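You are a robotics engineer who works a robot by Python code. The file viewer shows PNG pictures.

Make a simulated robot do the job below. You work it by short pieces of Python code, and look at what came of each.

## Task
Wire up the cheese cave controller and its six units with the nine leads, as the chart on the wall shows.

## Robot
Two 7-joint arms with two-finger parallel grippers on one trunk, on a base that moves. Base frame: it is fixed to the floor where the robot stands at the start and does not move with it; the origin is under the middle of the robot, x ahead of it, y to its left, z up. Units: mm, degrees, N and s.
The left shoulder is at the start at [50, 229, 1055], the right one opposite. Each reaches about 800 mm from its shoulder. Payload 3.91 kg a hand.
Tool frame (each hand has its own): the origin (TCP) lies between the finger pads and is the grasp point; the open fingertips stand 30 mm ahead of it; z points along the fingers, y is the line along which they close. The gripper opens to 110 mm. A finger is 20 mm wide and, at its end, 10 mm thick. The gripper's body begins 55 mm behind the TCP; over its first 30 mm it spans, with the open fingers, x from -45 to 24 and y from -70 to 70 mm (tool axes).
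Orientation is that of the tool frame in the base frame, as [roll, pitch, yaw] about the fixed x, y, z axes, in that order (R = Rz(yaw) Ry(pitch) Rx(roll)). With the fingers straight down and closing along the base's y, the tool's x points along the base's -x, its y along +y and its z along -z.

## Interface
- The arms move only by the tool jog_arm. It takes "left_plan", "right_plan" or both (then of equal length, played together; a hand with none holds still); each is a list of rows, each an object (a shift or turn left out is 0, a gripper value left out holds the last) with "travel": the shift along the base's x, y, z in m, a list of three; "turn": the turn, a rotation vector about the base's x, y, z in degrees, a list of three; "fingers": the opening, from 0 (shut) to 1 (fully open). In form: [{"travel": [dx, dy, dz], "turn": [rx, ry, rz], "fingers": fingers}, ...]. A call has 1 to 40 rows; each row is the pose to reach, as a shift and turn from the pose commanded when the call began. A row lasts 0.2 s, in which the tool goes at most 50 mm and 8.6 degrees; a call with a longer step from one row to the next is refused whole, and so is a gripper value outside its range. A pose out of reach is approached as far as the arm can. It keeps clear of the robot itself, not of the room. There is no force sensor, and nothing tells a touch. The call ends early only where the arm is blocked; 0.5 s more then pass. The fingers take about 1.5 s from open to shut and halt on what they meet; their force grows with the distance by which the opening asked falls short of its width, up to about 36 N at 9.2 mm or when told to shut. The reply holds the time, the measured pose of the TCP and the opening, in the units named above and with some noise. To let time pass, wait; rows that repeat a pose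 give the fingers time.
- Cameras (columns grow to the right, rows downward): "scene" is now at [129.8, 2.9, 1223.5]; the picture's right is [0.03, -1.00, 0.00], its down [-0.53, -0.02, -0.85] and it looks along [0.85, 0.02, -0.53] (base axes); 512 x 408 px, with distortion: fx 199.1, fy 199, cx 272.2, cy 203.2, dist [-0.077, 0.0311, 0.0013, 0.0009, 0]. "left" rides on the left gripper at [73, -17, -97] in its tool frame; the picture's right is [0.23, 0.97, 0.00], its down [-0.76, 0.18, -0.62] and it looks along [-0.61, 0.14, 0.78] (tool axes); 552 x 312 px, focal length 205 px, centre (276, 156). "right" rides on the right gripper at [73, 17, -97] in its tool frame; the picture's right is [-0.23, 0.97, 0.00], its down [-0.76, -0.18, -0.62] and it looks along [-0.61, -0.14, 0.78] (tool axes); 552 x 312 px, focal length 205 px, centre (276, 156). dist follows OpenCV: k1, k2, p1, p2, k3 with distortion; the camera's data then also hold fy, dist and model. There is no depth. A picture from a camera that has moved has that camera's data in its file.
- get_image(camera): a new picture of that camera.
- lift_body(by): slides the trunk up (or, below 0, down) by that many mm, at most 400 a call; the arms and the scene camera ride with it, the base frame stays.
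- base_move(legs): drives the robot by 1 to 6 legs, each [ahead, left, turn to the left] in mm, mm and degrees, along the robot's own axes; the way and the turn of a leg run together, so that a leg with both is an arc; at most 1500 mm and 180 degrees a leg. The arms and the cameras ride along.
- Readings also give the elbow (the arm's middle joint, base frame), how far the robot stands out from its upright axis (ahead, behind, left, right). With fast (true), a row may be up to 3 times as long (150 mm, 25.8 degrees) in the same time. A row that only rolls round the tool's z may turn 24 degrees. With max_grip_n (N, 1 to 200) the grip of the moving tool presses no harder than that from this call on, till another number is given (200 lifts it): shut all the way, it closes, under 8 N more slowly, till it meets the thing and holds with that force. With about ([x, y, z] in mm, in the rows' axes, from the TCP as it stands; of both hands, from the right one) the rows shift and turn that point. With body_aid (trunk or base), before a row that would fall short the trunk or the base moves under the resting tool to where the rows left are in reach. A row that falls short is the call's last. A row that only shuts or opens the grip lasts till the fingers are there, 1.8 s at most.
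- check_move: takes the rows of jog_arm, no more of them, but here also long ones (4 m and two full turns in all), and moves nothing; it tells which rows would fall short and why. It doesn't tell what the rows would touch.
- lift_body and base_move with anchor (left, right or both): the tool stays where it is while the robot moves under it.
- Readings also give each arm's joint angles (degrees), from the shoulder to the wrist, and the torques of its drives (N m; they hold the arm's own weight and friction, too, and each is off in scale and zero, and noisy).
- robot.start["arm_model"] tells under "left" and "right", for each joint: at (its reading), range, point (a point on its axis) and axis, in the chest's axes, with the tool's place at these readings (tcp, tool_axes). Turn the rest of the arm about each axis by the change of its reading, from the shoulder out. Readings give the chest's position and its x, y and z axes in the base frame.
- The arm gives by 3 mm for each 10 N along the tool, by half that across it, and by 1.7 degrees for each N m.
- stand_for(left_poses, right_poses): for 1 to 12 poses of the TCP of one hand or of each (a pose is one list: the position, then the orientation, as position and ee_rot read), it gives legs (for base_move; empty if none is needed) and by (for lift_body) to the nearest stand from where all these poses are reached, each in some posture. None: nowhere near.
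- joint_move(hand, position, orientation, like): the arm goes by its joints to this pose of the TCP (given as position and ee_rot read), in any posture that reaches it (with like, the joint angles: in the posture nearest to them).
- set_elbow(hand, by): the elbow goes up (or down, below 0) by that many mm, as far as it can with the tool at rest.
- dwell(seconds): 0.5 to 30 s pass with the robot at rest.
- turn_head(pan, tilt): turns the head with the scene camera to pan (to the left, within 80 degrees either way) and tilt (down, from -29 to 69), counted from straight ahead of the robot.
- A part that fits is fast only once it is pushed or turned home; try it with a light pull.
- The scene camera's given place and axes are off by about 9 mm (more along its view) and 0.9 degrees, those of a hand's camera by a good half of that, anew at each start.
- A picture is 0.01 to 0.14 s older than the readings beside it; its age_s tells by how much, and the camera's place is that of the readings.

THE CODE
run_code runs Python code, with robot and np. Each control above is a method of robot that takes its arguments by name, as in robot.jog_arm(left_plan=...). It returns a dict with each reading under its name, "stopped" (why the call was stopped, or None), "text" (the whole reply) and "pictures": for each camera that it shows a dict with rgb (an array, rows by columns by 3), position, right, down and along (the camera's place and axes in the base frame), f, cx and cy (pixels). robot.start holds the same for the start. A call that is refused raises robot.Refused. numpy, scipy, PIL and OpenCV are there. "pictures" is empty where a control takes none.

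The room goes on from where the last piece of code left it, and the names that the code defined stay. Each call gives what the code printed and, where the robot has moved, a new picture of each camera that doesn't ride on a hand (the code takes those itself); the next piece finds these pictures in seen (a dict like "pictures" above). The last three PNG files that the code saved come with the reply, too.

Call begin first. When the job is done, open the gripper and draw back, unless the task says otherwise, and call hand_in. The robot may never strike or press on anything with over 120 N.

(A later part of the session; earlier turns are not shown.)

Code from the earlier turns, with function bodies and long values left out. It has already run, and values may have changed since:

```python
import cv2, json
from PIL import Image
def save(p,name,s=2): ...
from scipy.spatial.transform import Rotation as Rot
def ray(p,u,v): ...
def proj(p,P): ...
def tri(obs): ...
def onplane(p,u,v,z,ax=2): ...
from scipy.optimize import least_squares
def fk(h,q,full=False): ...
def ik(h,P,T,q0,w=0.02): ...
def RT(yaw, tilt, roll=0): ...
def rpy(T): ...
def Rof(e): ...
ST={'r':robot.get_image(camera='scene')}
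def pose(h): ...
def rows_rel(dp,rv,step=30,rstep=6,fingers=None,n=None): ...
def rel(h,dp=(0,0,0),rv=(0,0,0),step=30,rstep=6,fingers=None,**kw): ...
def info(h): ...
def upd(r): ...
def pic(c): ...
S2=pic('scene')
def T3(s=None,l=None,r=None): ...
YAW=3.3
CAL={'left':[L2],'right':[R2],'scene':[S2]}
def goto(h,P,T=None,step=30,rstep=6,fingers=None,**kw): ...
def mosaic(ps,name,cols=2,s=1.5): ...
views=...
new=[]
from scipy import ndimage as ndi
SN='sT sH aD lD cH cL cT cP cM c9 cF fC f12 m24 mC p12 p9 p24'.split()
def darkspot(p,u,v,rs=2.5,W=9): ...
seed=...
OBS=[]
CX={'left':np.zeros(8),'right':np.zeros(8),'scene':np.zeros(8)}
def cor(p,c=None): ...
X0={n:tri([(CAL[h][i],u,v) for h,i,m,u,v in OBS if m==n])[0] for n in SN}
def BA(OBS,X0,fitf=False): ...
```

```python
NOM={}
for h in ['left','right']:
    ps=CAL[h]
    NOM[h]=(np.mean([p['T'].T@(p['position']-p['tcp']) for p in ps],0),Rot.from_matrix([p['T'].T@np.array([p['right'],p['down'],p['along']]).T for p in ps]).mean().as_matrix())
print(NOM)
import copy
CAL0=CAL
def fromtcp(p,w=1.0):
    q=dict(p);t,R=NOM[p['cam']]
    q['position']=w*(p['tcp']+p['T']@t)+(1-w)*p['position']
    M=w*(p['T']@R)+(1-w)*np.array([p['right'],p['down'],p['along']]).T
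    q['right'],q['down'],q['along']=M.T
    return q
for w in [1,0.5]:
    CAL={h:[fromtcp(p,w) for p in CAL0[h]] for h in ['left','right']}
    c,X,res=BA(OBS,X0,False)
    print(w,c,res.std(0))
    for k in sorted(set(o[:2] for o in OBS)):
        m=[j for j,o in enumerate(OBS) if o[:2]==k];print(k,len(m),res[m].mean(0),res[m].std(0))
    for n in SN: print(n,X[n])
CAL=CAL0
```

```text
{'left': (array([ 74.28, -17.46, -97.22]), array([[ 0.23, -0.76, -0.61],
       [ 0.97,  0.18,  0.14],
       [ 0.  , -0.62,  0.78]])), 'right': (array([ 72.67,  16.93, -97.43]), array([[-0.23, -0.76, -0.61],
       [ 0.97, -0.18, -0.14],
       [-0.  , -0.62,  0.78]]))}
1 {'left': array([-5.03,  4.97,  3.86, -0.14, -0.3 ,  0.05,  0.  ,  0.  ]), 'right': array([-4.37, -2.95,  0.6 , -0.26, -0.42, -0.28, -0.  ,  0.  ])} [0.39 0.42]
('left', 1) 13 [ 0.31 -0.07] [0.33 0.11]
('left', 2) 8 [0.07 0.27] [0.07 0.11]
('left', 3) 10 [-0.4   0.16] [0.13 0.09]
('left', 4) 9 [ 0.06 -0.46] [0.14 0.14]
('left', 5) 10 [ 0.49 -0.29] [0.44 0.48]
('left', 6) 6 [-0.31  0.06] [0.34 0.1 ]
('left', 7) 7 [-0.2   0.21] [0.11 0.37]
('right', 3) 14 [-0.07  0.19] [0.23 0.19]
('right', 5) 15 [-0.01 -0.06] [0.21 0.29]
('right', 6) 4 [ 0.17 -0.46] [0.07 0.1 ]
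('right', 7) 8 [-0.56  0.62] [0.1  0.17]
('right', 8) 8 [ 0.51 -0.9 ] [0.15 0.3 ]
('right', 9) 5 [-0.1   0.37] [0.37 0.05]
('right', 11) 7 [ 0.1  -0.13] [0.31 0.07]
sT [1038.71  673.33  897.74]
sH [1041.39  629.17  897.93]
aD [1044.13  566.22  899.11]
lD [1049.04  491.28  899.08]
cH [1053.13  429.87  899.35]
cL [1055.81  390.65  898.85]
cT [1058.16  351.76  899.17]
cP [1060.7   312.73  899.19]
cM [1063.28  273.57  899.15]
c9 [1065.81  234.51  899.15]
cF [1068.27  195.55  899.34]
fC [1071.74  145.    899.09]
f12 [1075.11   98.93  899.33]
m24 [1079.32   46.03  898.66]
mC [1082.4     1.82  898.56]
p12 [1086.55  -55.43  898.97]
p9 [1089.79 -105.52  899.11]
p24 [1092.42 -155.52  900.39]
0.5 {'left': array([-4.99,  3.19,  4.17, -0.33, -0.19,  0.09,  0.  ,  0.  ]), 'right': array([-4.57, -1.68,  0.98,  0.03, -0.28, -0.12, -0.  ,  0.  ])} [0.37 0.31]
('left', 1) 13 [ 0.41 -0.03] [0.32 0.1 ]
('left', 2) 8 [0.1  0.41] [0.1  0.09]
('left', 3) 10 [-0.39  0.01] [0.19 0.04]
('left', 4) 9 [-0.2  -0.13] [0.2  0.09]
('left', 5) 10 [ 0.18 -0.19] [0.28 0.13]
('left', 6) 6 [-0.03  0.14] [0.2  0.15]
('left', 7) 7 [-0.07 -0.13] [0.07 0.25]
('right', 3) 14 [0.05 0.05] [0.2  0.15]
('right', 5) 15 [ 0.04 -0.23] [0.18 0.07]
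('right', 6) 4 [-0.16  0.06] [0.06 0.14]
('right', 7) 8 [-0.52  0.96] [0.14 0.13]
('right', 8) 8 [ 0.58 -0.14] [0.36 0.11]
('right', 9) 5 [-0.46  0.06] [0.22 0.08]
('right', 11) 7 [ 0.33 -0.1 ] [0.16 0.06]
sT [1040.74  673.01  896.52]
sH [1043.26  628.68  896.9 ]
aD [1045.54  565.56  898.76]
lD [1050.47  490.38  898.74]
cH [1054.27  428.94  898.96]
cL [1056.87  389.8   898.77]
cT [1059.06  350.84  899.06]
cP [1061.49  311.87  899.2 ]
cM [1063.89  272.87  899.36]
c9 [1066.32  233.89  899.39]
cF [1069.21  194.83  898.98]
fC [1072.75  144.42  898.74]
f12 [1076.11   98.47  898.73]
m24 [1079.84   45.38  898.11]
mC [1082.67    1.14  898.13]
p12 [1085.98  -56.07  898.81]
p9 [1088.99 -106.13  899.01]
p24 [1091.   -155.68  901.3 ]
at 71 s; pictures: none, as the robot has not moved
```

```python
def camtcp(p):
    t,R=NOM[p['cam']];Rc=np.array([p['right'],p['down'],p['along']]).T;T=Rc@R.T
    return p['position']-T@t,T
goto('left',[960,340,990],RT(YAW,50));upd(robot.dwell(seconds=0.5))
LOG=[];cum=np.zeros(3)
for d in [(0,0,0),(5,0,0),(5,0,0),(0,5,0),(0,5,0),(0,0,-5),(0,0,-5),(1,0,0),(0,1,0),(0,0,1),(-11,-11,9),(0,-30,0),(0,30,0)]:
    rel('left',d);cum+=d;p=pic('left');p['cum']=cum.copy();r=ST['r']
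    q=r['left_joint angles'];P,T=fk('left',q);C=np.array(r['chest axes']).T
    p['fk']=C@P+r['chest position'];LOG.append(p)
    print(cum,p['tcp']-cum,camtcp(p)[0]-cum,p['fk']-cum,r['left_ee_rot'],r['chest position'],r['t'])
```

```text
[0. 0. 0.] [960.1 341.1 991.9] [958.15 339.42 992.34] [959.34 341.46 991.67] [-179.9, -49.9, 3.2] [231.8, 156.1, 1148.7] 73.5
[5. 0. 0.] [959.8 339.5 990.7] [959.08 339.57 991.3 ] [959.29 341.19 990.83] [-179.9, -49.8, 3.2] [231.9, 156.1, 1148.7] 74.1
[10.  0.  0.] [959.5 340.  992.4] [959.23 339.47 993.09] [959.6  340.96 992.59] [-179.9, -49.8, 3.1] [231.8, 156.1, 1148.7] 74.6
[10.  5.  0.] [960.3 341.4 991.8] [960.04 340.97 992.25] [959.86 341.73 991.86] [-179.9, -49.9, 3.3] [231.8, 156.1, 1148.7] 75.3
[10. 10.  0.] [958.1 341.2 990.9] [959.5  339.13 991.31] [958.96 341.23 991.55] [-179.9, -49.9, 3.2] [231.8, 156.2, 1148.7] 75.8
[10. 10. -5.] [961.1 341.5 992. ] [960.54 339.97 991.86] [960.17 342.01 992.78] [-179.8, -49.9, 3.2] [231.9, 156.1, 1148.7] 76.3
[ 10.  10. -10.] [960.4 341.2 992.4] [960.6  339.57 992.61] [959.91 341.37 992.9 ] [-179.8, -49.9, 3.2] [231.7, 156.1, 1148.7] 76.9
[ 11.  10. -10.] [961.3 340.5 992.8] [960.54 340.3  991.53] [960.06 340.69 992.35] [-179.9, -49.9, 3.2] [231.7, 156.1, 1148.7] 77.6
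[ 11.  11. -10.] [960.7 340.7 992.2] [959.89 339.51 992.45] [960.23 340.97 992.37] [-179.8, -49.9, 3.2] [231.8, 156.2, 1148.7] 77.9
[11. 11. -9.] [958.9 339.5 992.6] [958.92 338.85 991.04] [959.85 340.4  992.03] [-179.8, -49.9, 3.2] [231.7, 156.1, 1148.7] 78.4
[0. 0. 0.] [959.4 340.6 991.2] [959.17 340.46 991.59] [959.59 341.46 991.53] [-179.9, -49.9, 3.3] [231.8, 156.1, 1148.7] 79.5
[  0. -30.   0.] [957.4 340.2 991.8] [958.2  339.86 990.33] [957.8  341.89 992.04] [-179.8, -49.9, 3.2] [231.7, 156.4, 1148.7] 80.2
[0. 0. 0.] [958.7 341.4 989.5] [957.6  340.05 989.9 ] [958.67 342.18 990.62] [-179.9, -49.9, 3.3] [231.7, 156.2, 1148.3] 81.4
at 81 s; pictures: scene
```

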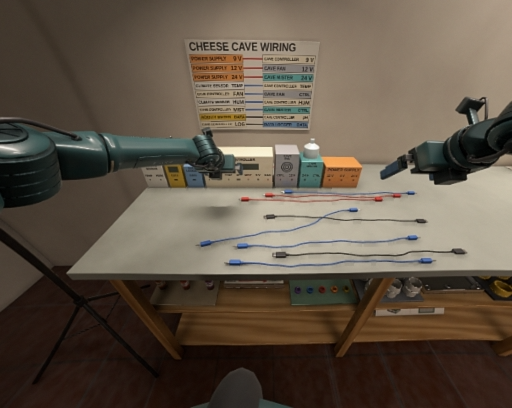

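```python
CX['left']=np.r_[c['left']];CX['right']=np.r_[c['right']];SX=dict(X)
def spots(p,names=SN,rs=3):
    q=cor(p);out={}
    for n in names:
        d=SX[n]-q['position']
        if d@q['along']<20: continue
        u,v=proj(q,SX[n])
        if not(0<u<552 and 0<v<312): continue
        if MASK(p)[int(v),int(u)]: continue
        r=darkspot(p,u,v,rs)
        if r: out[n]=r[:2]
    return out
def MASK(p):
    m=np.zeros((312,552),np.uint8)
    body=np.array([(0,312),(0,290),(35,205),(65,155),(100,150),(455,212),(510,285),(552,312)])
    fl=np.array([(100,160),(150,103),(185,85),(204,88),(204,122),(170,180)]);fr=np.array([(346,147),(360,123),(378,126),(440,218),(375,214)])
    polys=[body]+([fl,fr] if p['open']>100 else [])
    for pl in polys:
        if p['cam']=='right': pl=pl*[-1,1]+[555,4]
        cv2.fillPoly(m,[pl.astype(np.int32)],1)
    return m
E=[]
for p in LOG:
    sp=spots(p);q=cor(p)
    def f(x):
        qq=dict(q);qq['position']=q['position']+x
        return np.ravel([proj(qq,SX[n])-uv for n,uv in sp.items()])
    s=least_squares(f,np.zeros(3))
    true=camtcp(p)[0]+s.x
    E.append([true-p['cum'],true-p['tcp'],true-camtcp(p)[0],true-p['fk']])
    print(len(sp),s.fun.std().round(2),*E[-1])
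print(np.array(E).std(0))
save(LOG[0],'a.png',3)
```

```text
11 0.37 [960.44 340.11 990.64] [ 0.34 -0.99 -1.26] [ 2.29  0.69 -1.7 ] [ 1.11 -1.35 -1.02]
12 0.4 [960.58 340.15 989.94] [ 0.78  0.65 -0.76] [ 1.5   0.58 -1.36] [ 1.29 -1.04 -0.88]
12 0.33 [960.52 339.2  991.03] [ 1.02 -0.8  -1.37] [ 1.29 -0.27 -2.06] [ 0.92 -1.76 -1.56]
12 0.44 [961.25 340.74 990.63] [ 0.95 -0.66 -1.17] [ 1.21 -0.23 -1.62] [ 1.39 -1.   -1.23]
12 0.42 [960.3  340.25 990.22] [ 2.2  -0.95 -0.68] [ 0.79  1.12 -1.1 ] [ 1.33 -0.98 -1.33]
12 0.39 [961.13 340.21 991.18] [ 0.03 -1.29 -0.82] [ 0.59  0.24 -0.68] [ 0.95 -1.8  -1.6 ]
11 0.26 [960.84 340.06 991.64] [ 0.44 -1.14 -0.76] [ 0.24  0.49 -0.98] [ 0.94 -1.31 -1.26]
11 0.43 [961.14 340.   991.08] [-0.16 -0.5  -1.72] [ 0.6  -0.3  -0.44] [ 1.08 -0.69 -1.27]
11 0.34 [961.22 339.67 991.18] [ 0.52 -1.03 -1.02] [ 1.32  0.16 -1.27] [ 0.99 -1.3  -1.19]
10 0.41 [961.46 339.52 990.2 ] [ 2.56  0.02 -2.4 ] [ 2.54  0.67 -0.83] [ 1.61 -0.88 -1.83]
11 0.24 [960.73 339.36 990.4 ] [ 1.33 -1.24 -0.8 ] [ 1.56 -1.1  -1.19] [ 1.14 -2.1  -1.13]
12 0.38 [958.83 339.98 990.65] [ 1.43 -0.22 -1.15] [0.63 0.13 0.32] [ 1.03 -1.91 -1.39]
12 0.38 [959.9  340.63 989.19] [ 1.2  -0.77 -0.31] [ 2.3   0.57 -0.71] [ 1.23 -1.55 -1.42]
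[[0.67 0.44 0.62]
 [0.76 0.53 0.51]
 [0.7  0.56 0.59]
 [0.2  0.42 0.24]]
at 81 s; pictures: a.png
```

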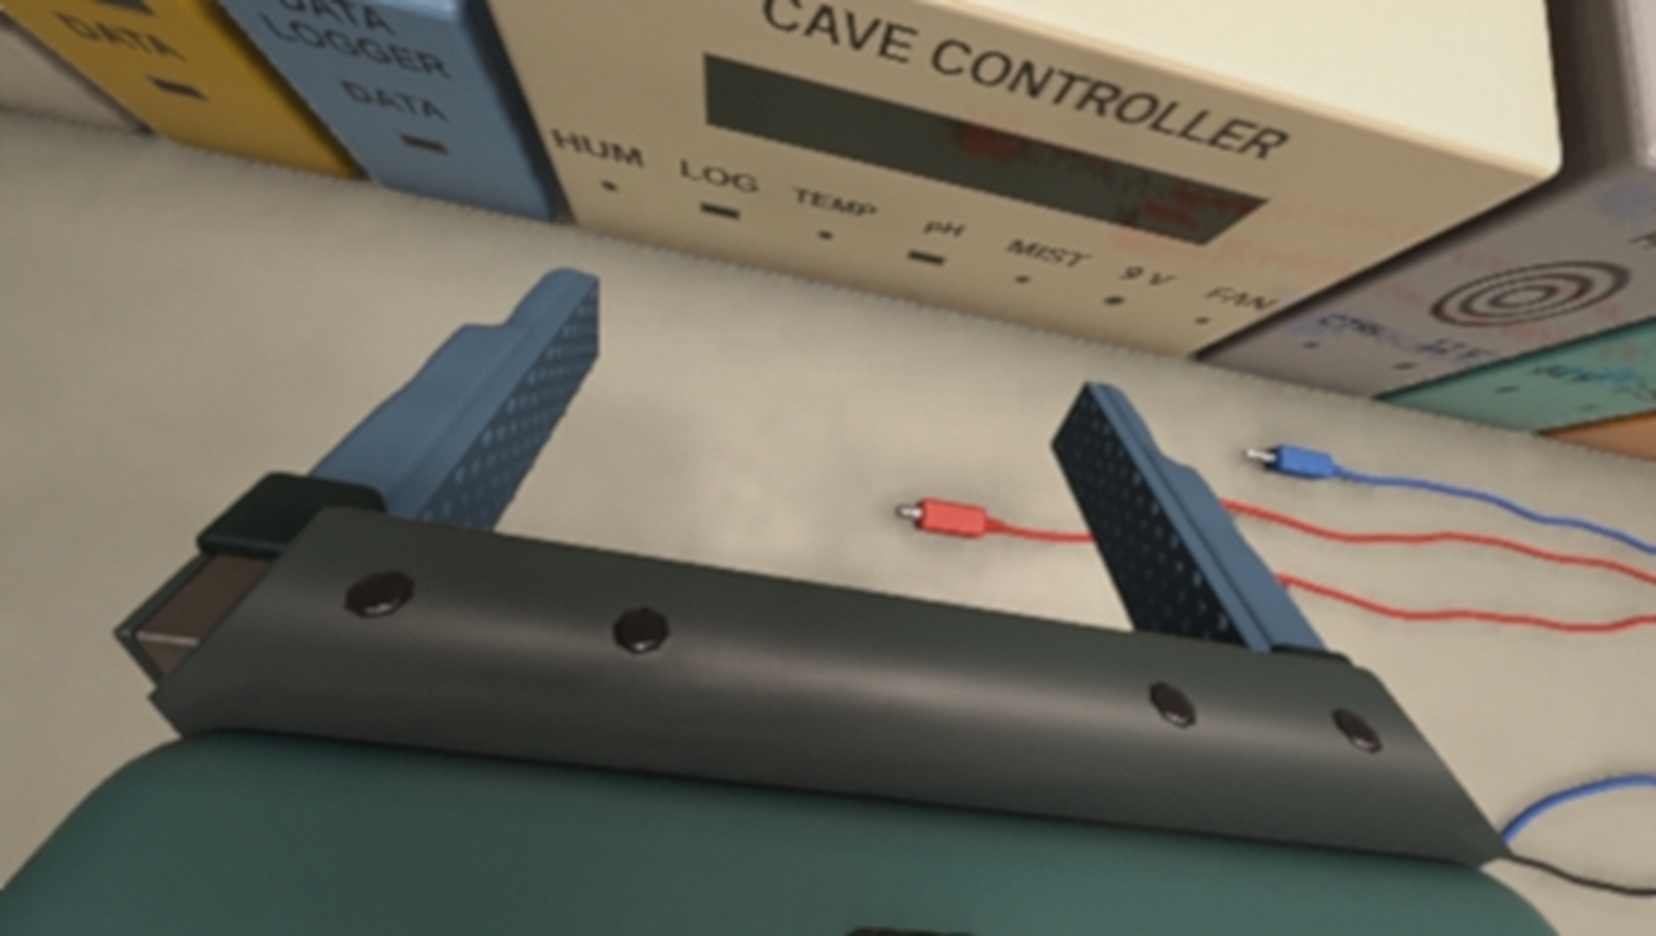

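```python
c,X,res=None,None,None
CAL={h:[fromtcp(p,0.6) for p in CAL0[h]] for h in ['left','right']};CAL['scene']=CAL0['scene']
c,X,res=BA(OBS,X0,False);CX['left']=c['left'];CX['right']=c['right'];SX=dict(X);print(c)
def TT(*o):
    X,r=tri([(cor(CAL[h][i]),(u-ox)/s,(v-oy)/s) for h,i,s,ox,oy,u,v in o]);return X,r.round(1)
R0=('right',0,2,0,0);R1=('right',1,2,0,0);R2_=('right',2,2,0,0);R3=('right',3,3,0,0);R5=('right',5,3,0,0)
R6=('right',6,1.5,0,0);R7=('right',7,1.5,828,0);R8=('right',8,1.5,0,468);R9=('right',9,1.5,828,468);R10=('right',10,1.5,0,936)
L0=('left',0,2,0,0);L1=('left',1,1.5,0,0);L4=('left',4,1.5,828,468);L5=('left',5,1.5,0,0);L6=('left',6,1.5,828,0);L2_=('left',2,1.5,828,0)
print('red1L',TT(R0+(319,177),R5+(588,301),R6+(356,33),R7+(994,224),L4+(1283,702),L5+(284,240),L6+(1129,207)))
print('red2L',TT(R0+(387,136),R5+(755,296),R6+(434,86),R7+(1076,196),L5+(387,186),L6+(1168,100)))
print('psu BR',TT(R7+(1486,107),R8+(426,553),R9+(1083,578)))
print('psu TR front',TT(R1+(746,97),R3+(1141,205),R9+(981,525)))
print('psu TR back',TT(R1+(724,3),R3+(1087,110),R9+(853,487)))
print('ctrl TL front',TT(R1+(110,237),R2_+(103,410),R3+(30,407),L1+(382,38)))
print('ctrl TL back',TT(R1+(104,148),R2_+(119,311),R3+(125,297)))
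print('fan TR back',TT(R1+(436,41),R2_+(463,236),R3+(630,142)))
print('mister TR back',TT(R1+(547,36),R2_+(575,229),R3+(806,148)))
print('mister tip',TT(R1+(487,36),R2_+(512,252),R3+(679,74)))
print('table back-left',TT(R1+(77,141),R2_+(107,271)))
q=cor(CAL['right'][2])
for z in [860,868]:
  print(z,[onplane(q,u/2,v/2,z) for u,v in [(503,217),(400,238),(300,271),(160,297),(107,271),(1100,48)]])
q=cor(CAL['right'][0]);print([onplane(q,u/2,v/2,860) for u,v in [(47,497),(1100,339)]])
print('knee',TT(R6+(22,335),L6+(1625,360)))
```

```text
{'left': array([-4.99,  3.53,  4.13, -0.29, -0.21,  0.08,  0.  ,  0.  ]), 'right': array([-4.51, -1.95,  0.95, -0.03, -0.32, -0.15, -0.  ,  0.  ])}
red1L (array([971.48, 274.45, 868.47]), array([0.9, 1.1, 0.8, 0.9, 0.6, 1. , 1.9]))
red2L (array([1004.03,  186.64,  868.39]), array([0.3, 0.9, 0.9, 0.9, 1. , 1.4]))
psu BR (array([1096.76, -179.56,  863.55]), array([0.5, 1.7, 1.4]))
psu TR front (array([1099.56, -179.84,  955.6 ]), array([0.8, 1.2, 1.1]))
psu TR back (array([1189.09, -173.28,  959.3 ]), array([0.2, 0.3, 0.2]))
ctrl TL front (array([1055.93,  449.9 ,  995.22]), array([1.9, 2.1, 1.6, 1.6]))
ctrl TL back (array([1153.06,  455.64,  997.88]), array([0.3, 0.7, 0.7]))
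fan TR back (array([1175.85,   82.54, 1006.74]), array([0.4, 0.2, 0.3]))
mister TR back (array([1182.47,  -12.85,  977.13]), array([0.9, 0.3, 0.9]))
mister tip (array([1132.98,   26.74, 1048.94]), array([1.2, 1. , 0.4]))
table back-left (array([1281.91,  707.83,  866.5 ]), array([0., 0.]))
860 [array([1275.84,   88.75,  860.  ]), array([1267.78,  231.25,  860.  ]), array([1240.23,  378.14,  860.  ]), array([1230.28,  606.53,  860.  ]), array([1285.92,  718.73,  860.  ]), array([1371.14, -585.85,  860.  ])]
868 [array([1271.06,   86.41,  868.  ]), array([1263.15,  226.39,  868.  ]), array([1236.09,  370.68,  868.  ]), array([1226.31,  595.03,  868.  ]), array([1280.97,  705.25,  868.  ]), array([1364.68, -576.26,  868.  ])]
[array([629.03, 672.98, 860.  ]), array([ 700.37, -442.87,  860.  ])]
knee (array([655.31, 158.17, 949.33]), array([3.5, 3.5]))
at 81 s; pictures: none, as the robot has not moved
```

```python
goto('left',[800,400,1100],RT(YAW,45))
ps=[]
for P,y,t in [([560,-250,1100],-45,10),([420,-330,1050],-80,5),([600,-100,1050],-10,0)]:
    goto('right',P,RT(y,t));p=pic('right');ps.append(p);info('right')
for i,p in enumerate(ps): save(p,'abc'[i]+'.png',2)
BP=ps
print(ST['r']['stands out'])
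```

```text
right [559.3, -252.7, 1101.3] [179.9, -10.1, -45.0] open 110.1 q [124.2, 92.9, -93.0, 124.5, -83.6, 114.9, 79.3]
right [420.5, -329.1, 1049.5] [179.9, -5.1, -79.9] open 110.1 q [82.6, 130.7, -66.3, 131.9, -79.3, 99.7, 85.7]
right [597.6, -98.6, 1049.9] [-179.9, 0.3, -10.1] open 110.1 q [79.9, 66.0, -59.2, 124.6, -80.6, 109.9, 72.5]
[608.0, 295.0, 507.0, 574.0]
at 91 s; pictures: scene, a.png, b.png, c.png
```

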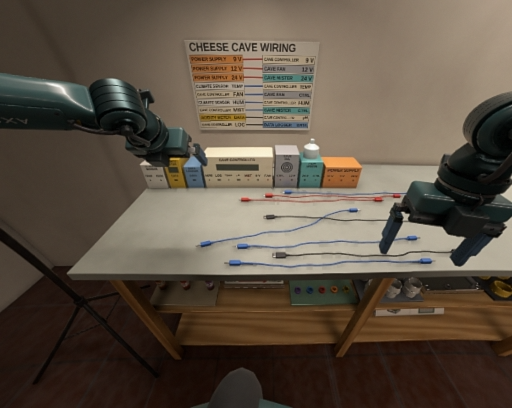

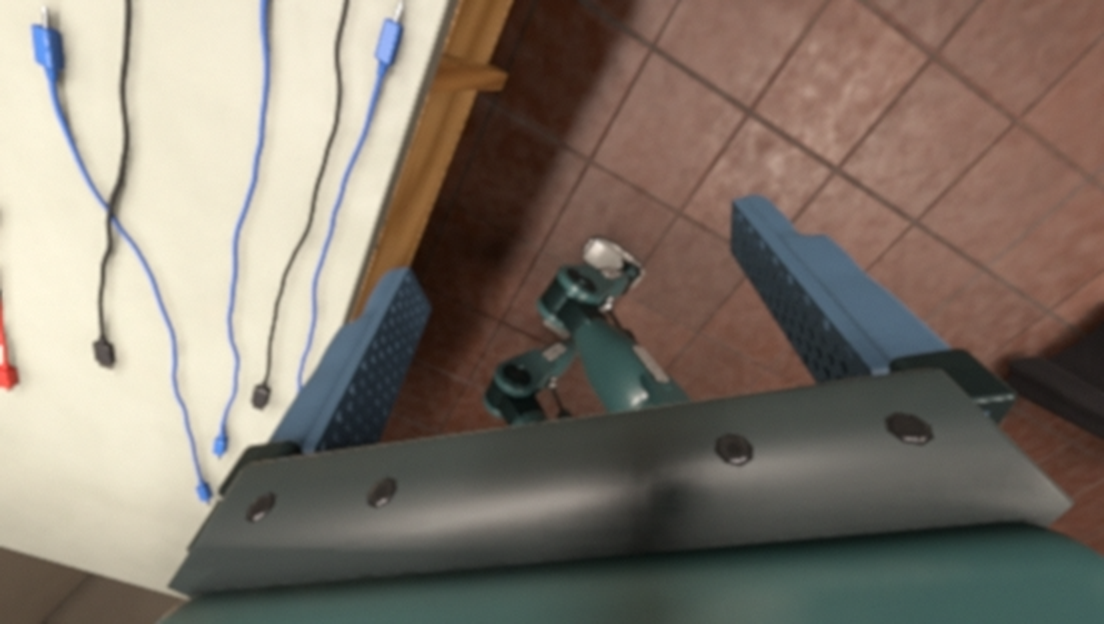

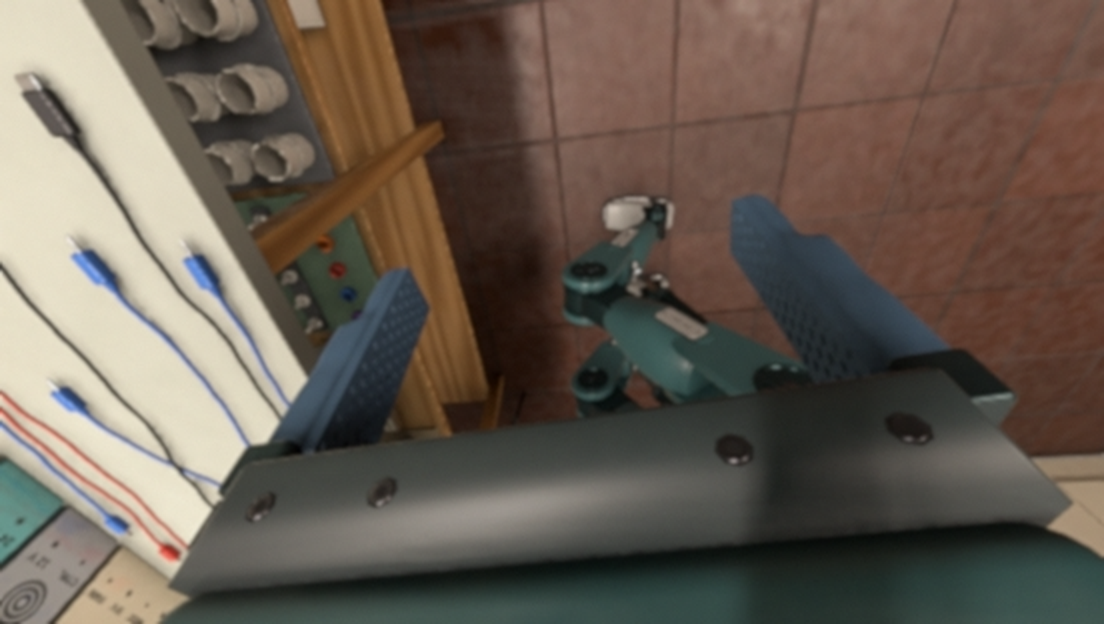

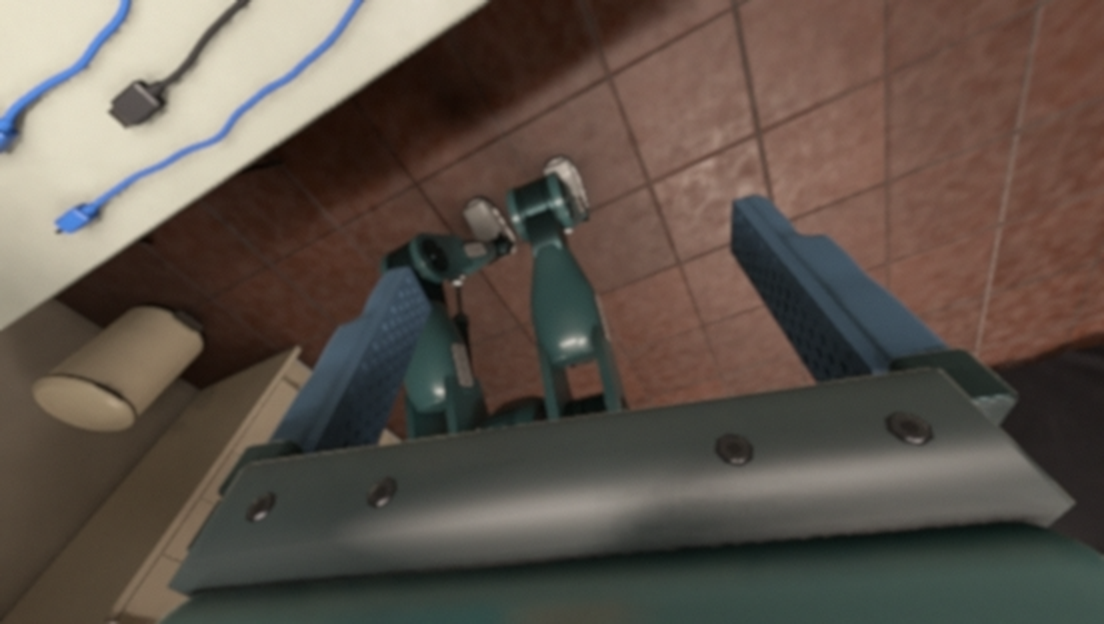

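```python
A=np.array([SX[n] for n in SN]);k=np.polyfit(A[:,1],A[:,0],1);YAW=np.degrees(np.arctan(-k[0]));print(YAW)
RW=Rot.from_euler('z',YAW,degrees=True).as_matrix();OW=np.array([k[1],0,0])
def toW(P): return (np.array(P,float)-OW)@RW
def W(u,w,z): return OW+RW@np.array([u,w,z],float)
for n in SN: print(n,toW(SX[n]))
def TB(*o):
    X,r=tri([(cor(p),u/2,v/2) for p,u,v in o]);return toW(X),r.round(1)
a,b,c_=BP
print('chest',toW(ST['r']['chest position']))
print('kneehub',TB((a,583,284),(b,589,271)))
print('knee front',TB((a,541,305),(b,565,290),(c_,532,187)))
print('left knee hub',TB((a,516,375),(b,592,378),(c_,431,253)))
print('toe',TB((a,586,250),(b,604,215)))
print('leg foot',TB((a,505,75),(b,443,128)),toW(onplane(cor(a),505/2,75/2,0)),toW(onplane(cor(b),443/2,128/2,0)))
# shelf edge lines: intersect the planes of sight from a and b
def edge(p1,l1,p2,l2):
    o1,d1=ray(cor(p1),l1[0]/2,l1[1]/2);o2,d2=ray(cor(p2),l2[0]/2,l2[1]/2)
    o1,o2=toW(o1)[[0,2]],toW(o2)[[0,2]];d1=(d1@RW)[[0,2]];d2=(d2@RW)[[0,2]]
    t=np.linalg.solve(np.array([d1,-d2]).T,o2-o1);return o1+t[0]*d1
print('low shelf',edge(a,(450,170),b,(455,260)))
print('table edge',edge(a,(410,130),b,(170,170)))
print('mid shelf',edge(b,(310,110),S2,(2*800/3,2*928/3)))
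```

```text
3.6500301458615145
sT [  1.39 674.36 896.74]
sH [  1.12 629.98 897.07]
aD [ -0.54 566.88 898.8 ]
lD [ -0.39 491.58 898.77]
cH [ -0.46 430.03 899.  ]
cL [ -0.34 390.8  898.75]
cT [ -0.6  351.78 899.04]
cP [ -0.64 312.72 899.15]
cM [ -0.69 273.62 899.28]
c9 [ -0.73 234.54 899.3 ]
cF [ -0.44 195.41 899.04]
fC [ -0.12 144.85 898.78]
f12 [  0.3   98.74 898.81]
m24 [  0.74  45.56 898.18]
mC [  0.81   1.22 898.17]
p12 [  0.62 -56.07 898.8 ]
p9 [   0.48 -106.23  898.98]
p24 [  -0.51 -155.93  900.98]
chest [-838.77  209.02 1149.5 ]
kneehub (array([-698.63,   22.16,  454.52]), array([3., 3.]))
knee front (array([-645.15,   68.69,  472.02]), array([28.4, 19.8,  9. ]))
left knee hub (array([-686.28,  316.3 ,  430.07]), array([1.8, 0.8, 1. ]))
toe (array([-763.54,   95.01,  -12.66]), array([6.5, 6.5]))
leg foot (array([-345.31, -201.13,  -18.49]), array([7.9, 7.9])) [-343.87 -208.88    0.  ] [-354.67 -196.81    0.  ]
low shelf [-316.93   73.61]
table edge [-416.43  874.05]
mid shelf [-259.08  407.71]
at 91 s; pictures: none, as the robot has not moved
```

```python
ZT=862.0
def ortho(p,z,u0,u1,w0,w1,s=1.0,mask=True):
    # picture: top = +u (into the table), left = +w
    us=u1-(np.arange(int((u1-u0)*s))+.5)/s;ws=w1-(np.arange(int((w1-w0)*s))+.5)/s
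    U,Wg=np.meshgrid(us,ws,indexing='ij');P=np.stack([U,Wg,np.full_like(U,z)],-1).reshape(-1,3)@RW.T+OW
    q=cor(p);uv=proj(q,P).reshape(*U.shape,2).astype(np.float32)
    front=((P-q['position'])@q['along']>10).reshape(U.shape)
    im=cv2.remap(p['rgb'],uv[...,0]-.5,uv[...,1]-.5,cv2.INTER_CUBIC)
    ok=np.ones(p['rgb'].shape[:2],np.uint8)
    if mask and p['cam']!='scene': ok=1-MASK(p)
    m=(cv2.remap(ok,uv[...,0]-.5,uv[...,1]-.5,cv2.INTER_NEAREST)>0)&front
    return im,m
def grid(im,u0,u1,w0,w1,s,g=100):
    im=np.ascontiguousarray(im).copy();ov=im.copy()
    for u in np.arange(np.ceil(u0/g)*g,u1,g):
        y=int((u1-u)*s);cv2.line(ov,(0,y),(im.shape[1],y),(0,120,0),1);cv2.putText(im,'%d'%u,(2,y-2),0,0.45,(255,255,0),1);cv2.putText(ov,'%d'%u,(2,y-2),0,0.45,(0,0,0),1)
    for w in np.arange(np.ceil(w0/g)*g,w1,g):
        x=int((w1-w)*s);cv2.line(ov,(x,0),(x,im.shape[0]),(0,120,0),1);cv2.putText(im,'%d'%w,(x+2,12),0,0.45,(255,255,0),1);cv2.putText(ov,'%d'%w,(x+2,12),0,0.45,(0,0,0),1)
    return cv2.addWeighted(im,.6,ov,.4,0)
def omap(ps,name,z=866,box=(-430,60,-560,740),s=1.2,g=100):
    out=None
    for p in ps:
        im,m=ortho(p,z,*box,s)
        q=cor(p);c=toW(q['position'])
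        us=box[1]-(np.arange(im.shape[0])+.5)/s;ws=box[3]-(np.arange(im.shape[1])+.5)/s
        d=np.hypot(np.hypot(us[:,None]-c[0],ws[None]-c[1]),c[2]-z)+(1000 if p['cam']=='scene' else 0);d[~m]=1e9
        if out is None: out=np.zeros_like(im);best=np.full(d.shape,1e8)
        k=d<best;out[k]=im[k];best[k]=d[k]
    Image.fromarray(grid(out,*box,s,g)).save(name)
def gw(h,u,w,z,yaw=0,tilt=45,roll=0,**kw): return goto(h,W(u,w,z),RT(YAW+yaw,tilt,roll),**kw)
def basepose():
    r=ST['r'];C=np.array(r['chest axes']);c=toW(r['chest position']);return np.r_[c,np.degrees(np.arctan2(C[0][1],C[0][0]))-YAW]
def base_to(u,w,hd=0,**kw):
    b=basepose();d=np.array([u-b[0],w-b[1]]);th=np.radians(hd-b[3])
    a=np.radians(b[3])+th/2;k=1 if abs(th)<1e-6 else (th/2)/np.sin(th/2)
    leg=[k*(d[0]*np.cos(a)+d[1]*np.sin(a)),k*(-d[0]*np.sin(a)+d[1]*np.cos(a)),hd-b[3]]
    r=upd(robot.base_move(legs=[[float(x) for x in leg]],**kw));print('base',basepose());return r
gw('right',-300,-50,1100)
ps=[]
for u,w in [(-300,-50),(-300,-300),(-150,-300),(-150,-50)]:
    gw('right',u,w,1080,0,40);ps.append(pic('right'))
for u,w in [(-300,300),(-150,300)]:
    gw('left',u,w,1080,0,40);ps.append(pic('left'))
omap(ps,'a.png');MAP0=ps
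```

```text
at 102 s; pictures: scene, a.png
```

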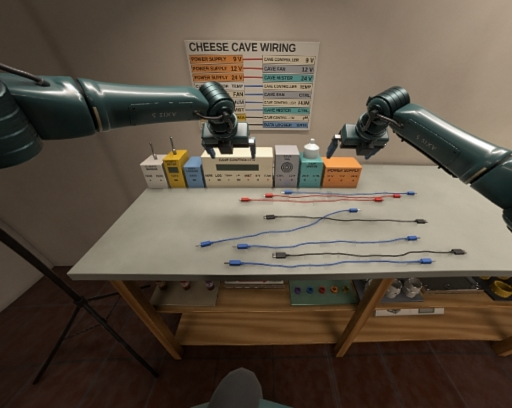

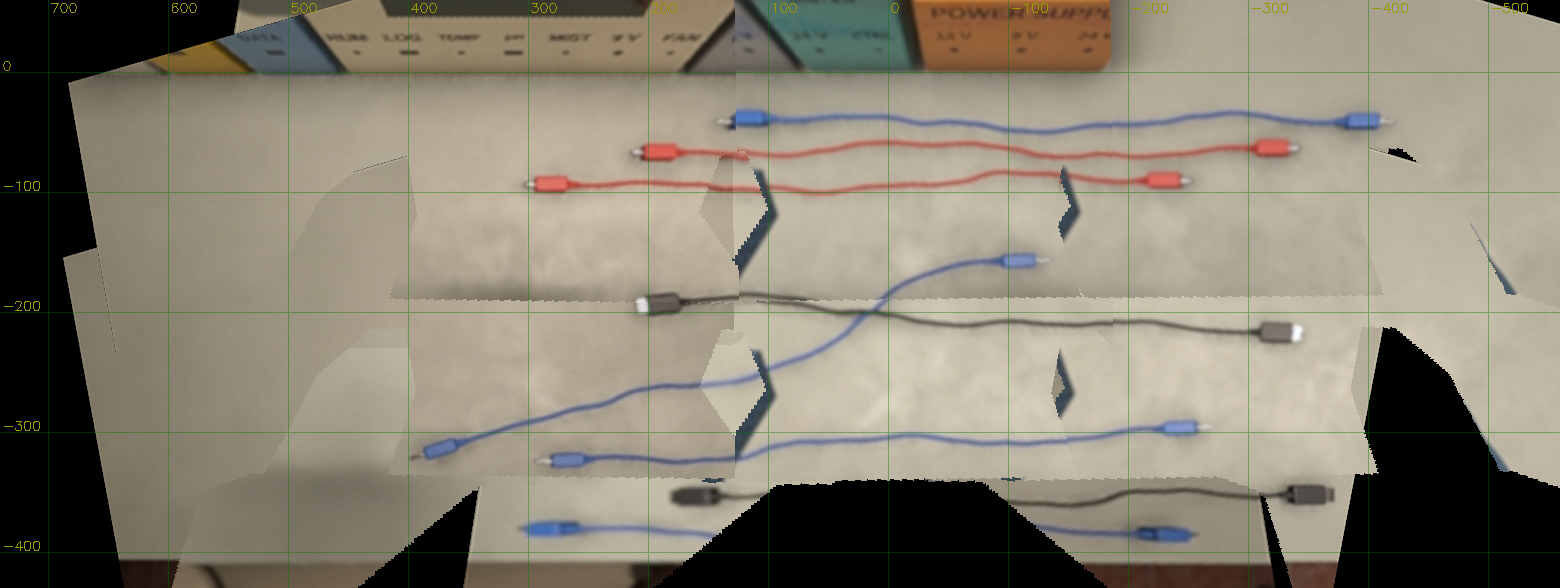

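```python
ps=[]
for (u,w,z,y,t) in [(-480,-60,1040,80,55),(-400,0,1060,90,45)]:
    gw('right',u,w,z,y,t);ps.append(pic('right'));info('right')
for i,p in enumerate(ps): save(p,'abc'[i]+'.png',2)
TP=ps
```

```text
right [605.4, -90.9, 1041.1] [-179.9, -54.9, 83.6] open 110.1 q [52.2, 92.4, -52.8, 119.3, -39.8, 59.9, -67.7]
right [684.4, -25.2, 1058.9] [-179.9, -45.0, 93.7] open 110.1 q [67.9, 62.0, -53.8, 103.2, -61.2, 79.9, -51.0]
at 107 s; pictures: scene, a.png, b.png
```

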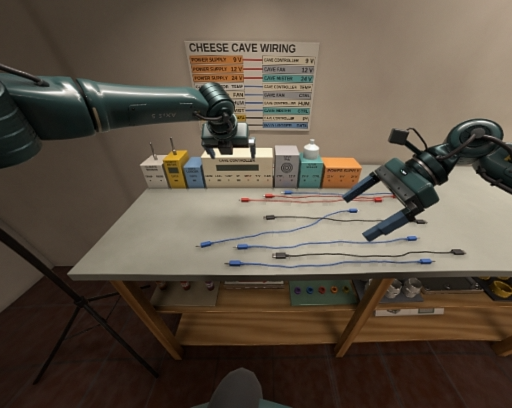

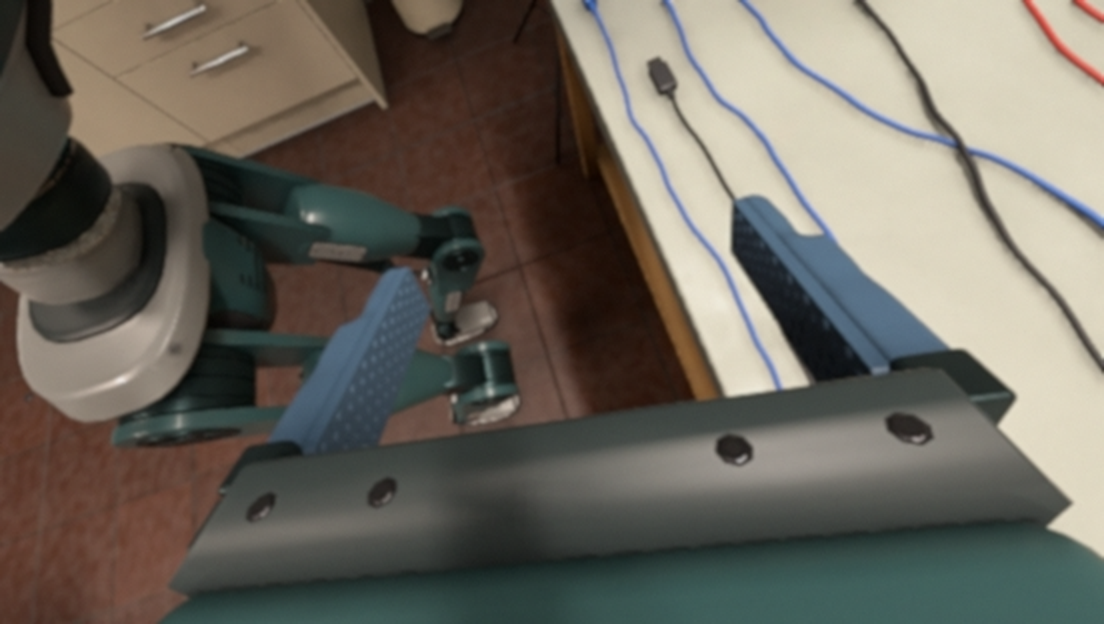

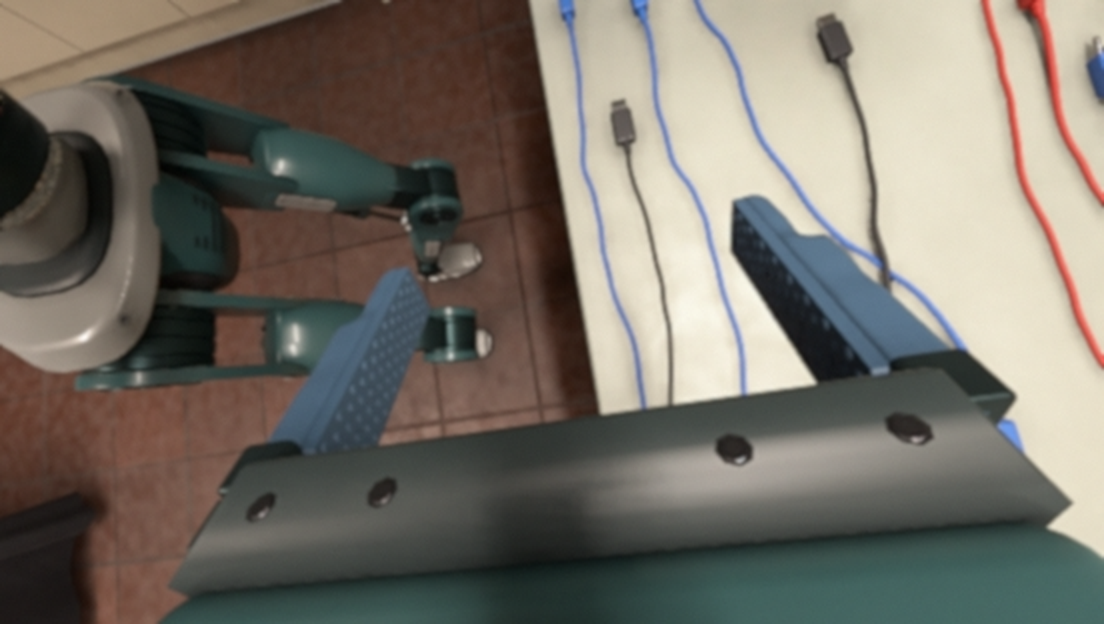

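```python
a,b=TP
print('pelvis screw',TB((a,176,348),(b,126,319)))
print('belly vents',TB((a,248,258),(b,200,225)))
print('left knee hub',TB((a,459,257),(b,433,213)))
print('left thigh label',TB((a,338,252),(b,305,204)))
print('right knee front',TB((a,510,368),(b,473,334)))
print('left toe',TB((a,496,314),(b,481,257)))
print('counter corner',toW(onplane(cor(a),387/2,107/2,0)),'bin',toW(onplane(cor(a),438/2,36/2,0)),'tripod foot',toW(onplane(cor(a),516/2,41/2,0)),toW(onplane(cor(a),558/2,163/2,0)),'leg',toW(onplane(cor(a),586/2,180/2,0)))
print('dark table',toW(onplane(cor(b),95/2,515/2,0)))
print(basepose())
```

```text
pelvis screw (array([-838.3 ,   89.83,  862.32]), array([1.3, 1.3]))
belly vents (array([-802.93,  190.24,  816.97]), array([1.5, 1.5]))
left knee hub (array([-676.58,  288.54,  492.3 ]), array([3.3, 3.3]))
left thigh label (array([-807.12,  276.06,  653.54]), array([1.5, 1.5]))
right knee front (array([-643.55,   60.73,  465.15]), array([0.3, 0.3]))
left toe (array([-754.94,  339.35,   -0.83]), array([0.7, 0.7]))
counter corner [-949.71 1284.35    0.  ] bin [-682.37 1520.5     0.  ] tripod foot [-405.19 1333.93    0.  ] [-418.52  765.03    0.  ] leg [-354.15  665.86    0.  ]
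dark table [-2227.58  -278.06     0.  ]
[-837.46  209.14 1150.6    -0.51]
at 107 s; pictures: none, as the robot has not moved
```

```python
def park(h,z=1090,ahead=430,side=260):
    b=basepose();s=1 if h=='left' else -1
    return gw(h,b[0]+ahead,b[1]+s*side,z,0,45)
park('right');park('left')
base_to(-640,-150)
def grip(h,mm,n=1,**kw):
    return upd(robot.jog_arm(**{h+'_plan':[{'fingers':float(np.clip(mm/110,0,1))}]*n},**kw))
FP={}
for h in ['right','left']:
    for mm in [60,24,0]:
        grip(h,mm);FP[h,mm]=pic(h);info(h)
mosaic([FP[h,mm]['rgb'][60:220,140:420] for h in ['right','left'] for mm in [60,24,0]],'a.png',3,2)
```

```text
STOPPED: stopped in leg 1: the robot was blocked (the scanner: something stands in the base's way); the commanded pose is now the measured one
base [-646.01 -141.66 1148.2    -0.46]
right [893.3, -415.1, 1088.9] [-179.8, -45.0, 3.7] open 59.7 q [77.6, 69.9, -58.2, 136.9, -118.6, 86.6, 62.1]
right [893.3, -415.1, 1088.8] [-179.8, -45.0, 3.7] open 23.7 q [77.6, 69.9, -58.2, 136.9, -118.6, 86.6, 62.1]
right [893.3, -415.1, 1088.9] [-179.8, -45.0, 3.7] open 0.1 q [77.6, 69.9, -58.2, 136.9, -118.6, 86.6, 62.1]
left [855.7, 105.3, 1091.2] [-179.8, -44.7, 3.7] open 60.4 q [133.6, 72.9, -118.4, 138.0, -113.1, 71.5, 69.4]
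left [855.7, 105.3, 1091.2] [-179.8, -44.7, 3.7] open 24.5 q [133.6, 72.9, -118.4, 138.0, -113.1, 71.5, 69.4]
left [855.7, 105.3, 1091.2] [-179.8, -44.7, 3.7] open 0.1 q [133.6, 72.9, -118.4, 138.0, -113.1, 71.5, 69.4]
at 126 s; pictures: scene, a.png
```

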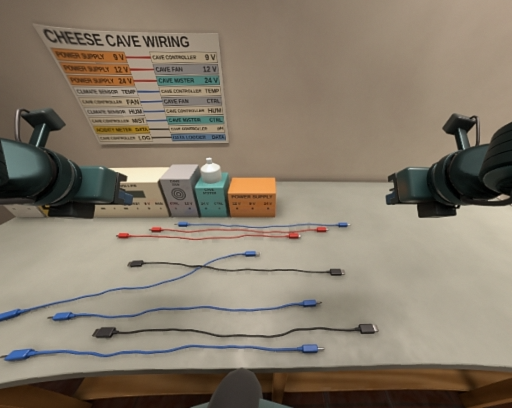

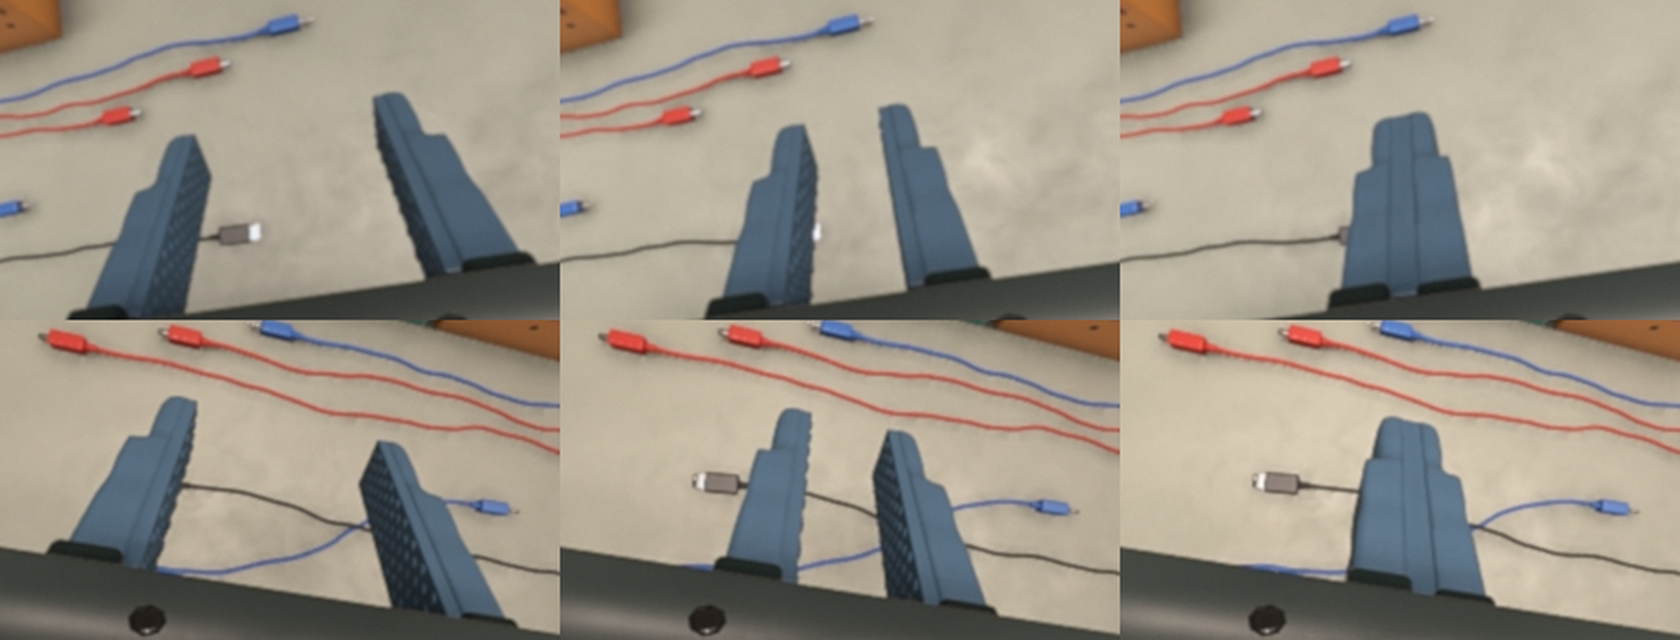

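```python
def camT(h):
    t,R=NOM[h];c=CX[h];return t+R@c[:3],R@Rot.from_rotvec(c[3:6],degrees=True).as_matrix()
def toolcam(h):
    t,R=camT(h);return dict(position=t,right=R[:,0],down=R[:,1],along=R[:,2],f=205.4*(1+CX[h][6]/100),cx=276.,cy=156.)
for h in ['left','right']: print(h,camT(h)[0])
def zoom(rgb,x0,y0,x1,y1,s,lines=(),pts=()):
    im=np.array(Image.fromarray(rgb).crop((x0,y0,x1,y1)).resize((int((x1-x0)*s),int((y1-y0)*s)),Image.BICUBIC))
    for L in lines:
        col=(0,255,0)
        if isinstance(L,tuple): L,col=L
        cv2.polylines(im,[(((np.array(L)-[x0,y0])*s-.5)*16).astype(np.int32)],False,col,1,cv2.LINE_AA,4)
    for P in pts:
        col=(255,0,255)
        if isinstance(P,tuple) and isinstance(P[1],tuple): P,col=P
        c=((np.array(P)-[x0,y0])*s).astype(int);cv2.drawMarker(im,tuple(int(x) for x in c),col,0,9,1)
    return im
ims=[]
for h,p in [('right',FP['right',60]),('left',FP['left',60]),('right',TP[1]),('left',LOG[0])]:
    o=p['open']/2;q=toolcam(h)
    L=[proj(q,[(10,s*o,-30),(10,s*o,30),(-10,s*o,30),(-10,s*o,-30)]) for s in (1,-1)]
    ims.append(zoom(p['rgb'],170,75,390,185,3.8,L))
mosaic(ims,'a.png',2,1)
```

```text
left [ 67.95 -21.11 -96.19]
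right [ 74.6   12.75 -95.47]
at 126 s; pictures: a.png
```

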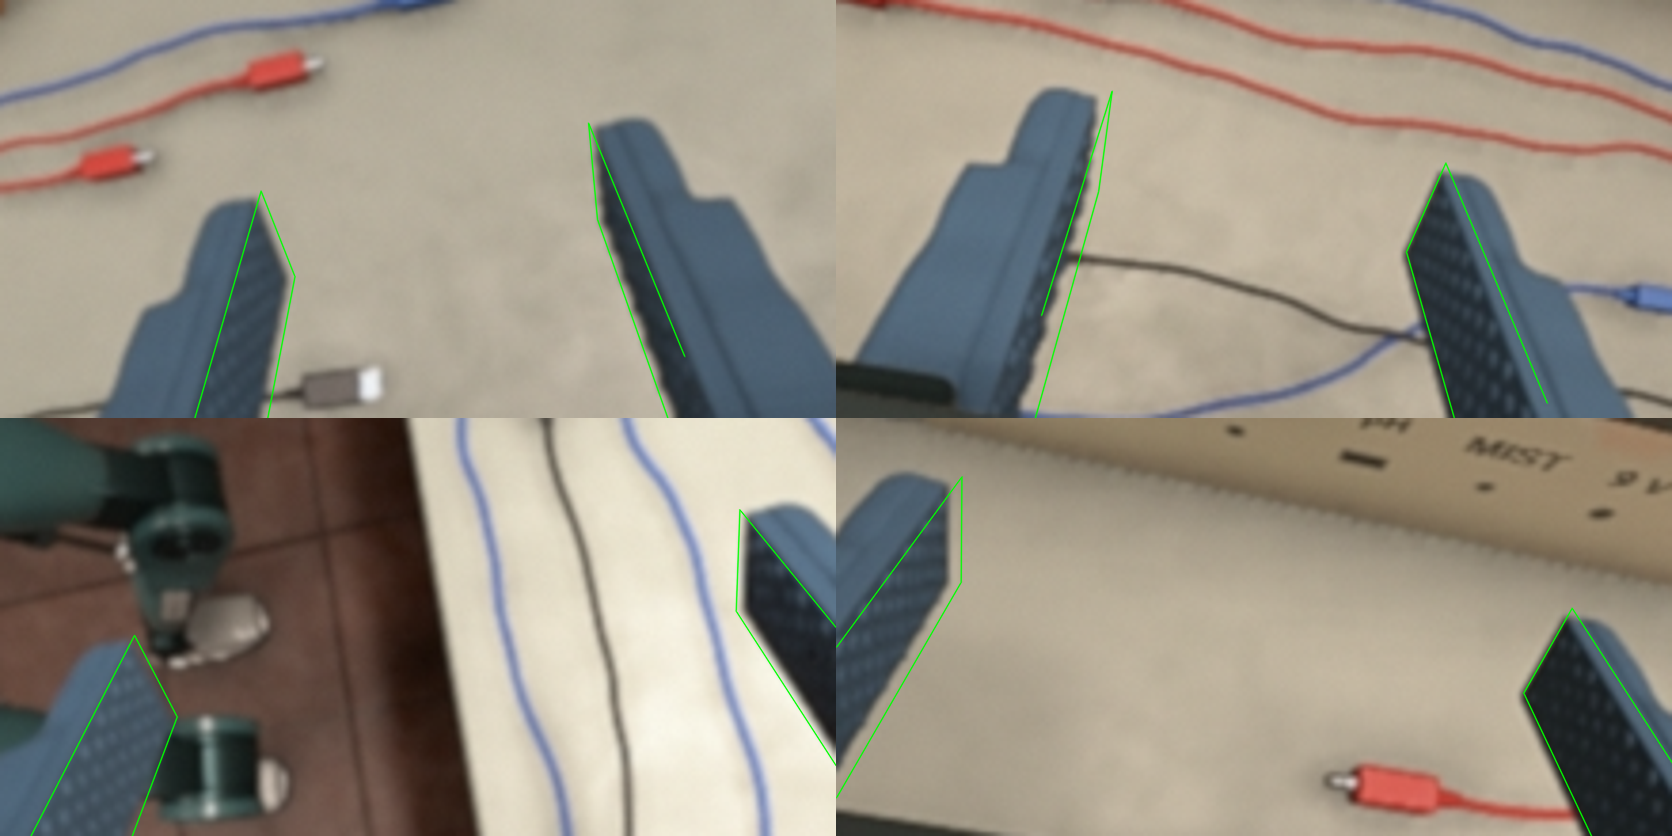

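```python
HIST=[]
def fkw(h,r=None):
    r=r or ST['r'];P,T=fk(h,r[h+'_joint angles']);C=np.array(r['chest axes']).T
    U,_,Vt=np.linalg.svd(C);C=U@Vt;T=C@T;U,_,Vt=np.linalg.svd(T)
    return C@P+r['chest position'],U@Vt
def upd(r):
    ST['r']={**ST['r'],**r}
    if r.get('stopped'): print('STOPPED:',r['stopped'])
    if 'chest axes' in r: HIST.append({k:v for k,v in r.items() if k not in('pictures','text')})
    return r
def pose(h): return fkw(h)
def pic(c,n=1):
    ps=[robot.get_image(camera=c)['pictures'][c] for _ in range(n)];p=ps[0];r=ST['r']
    if n>1: p['rgb']=np.mean([x['rgb'] for x in ps],0).round().astype(np.uint8)
    p['cam']=c;p['r']={k:v for k,v in r.items() if k not in('pictures','text')}
    if c!='scene':
        p['raw']={k:p[k] for k in('position','right','down','along')}
        p['tcp'],p['T']=fkw(c);p['open']=r[c+'_opening'];p=fromtcp(p,1)
    return p
grip('right',26);grip('left',26)
def hover(h,u,w,yaw,dz,back=18,side=0,tilt=45,**kw):
    a=np.radians(yaw)
    return gw(h,u-back*np.cos(a)-side*np.sin(a),w-back*np.sin(a)+side*np.cos(a),ZT+29.8+dz,yaw,tilt,**kw)
hover('right',-150,-395,-90,190)
ps=[]
for dz,back,side in [(90,40,-20),(40,50,-40),(40,50,10),(25,40,0)]:
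    hover('right',-41,-395,-90,dz,back,side);p=pic('right',2);ps.append(p);r=ST['r']
    print(toW(p['tcp']),p['tcp']-r['right_position'],Rot.from_matrix(p['T']@Rof(r['right_ee_rot']).T).as_rotvec(degrees=True),r['right_joint angles'])
ims=[]
for p in ps:
    u,v=proj(cor(p),W(-41,-395,868)).astype(int);ims.append(zoom(p['rgb'],u-45,v-45,u+45,v+45,8))
mosaic(ims,'a.png',2,1);save(ps[-1],'b.png');PB=ps
```

```text
[ -60.39 -353.27  983.05] [ 0.2   0.7  -0.25] [-0.02  0.08 -0.13] [102.6, 5.8, -125.6, 55.3, -92.5, 101.3, 132.0]
[ -82.23 -347.01  931.26] [-0.49  0.66  0.46] [-0.06 -0.   -0.03] [99.0, 7.2, -126.2, 61.8, -93.7, 98.4, 139.8]
[ -30.9  -343.83  932.19] [2.33 0.1  0.19] [-0.06  0.05 -0.01] [91.9, -3.0, -126.8, 33.7, -94.9, 97.4, 124.0]
[ -39.52 -355.14  917.52] [1.25 1.86 0.72] [-0.11  0.05 -0.04] [92.5, 0.7, -127.2, 41.1, -95.5, 95.9, 128.3]
at 135 s; pictures: scene, a.png, b.png
```

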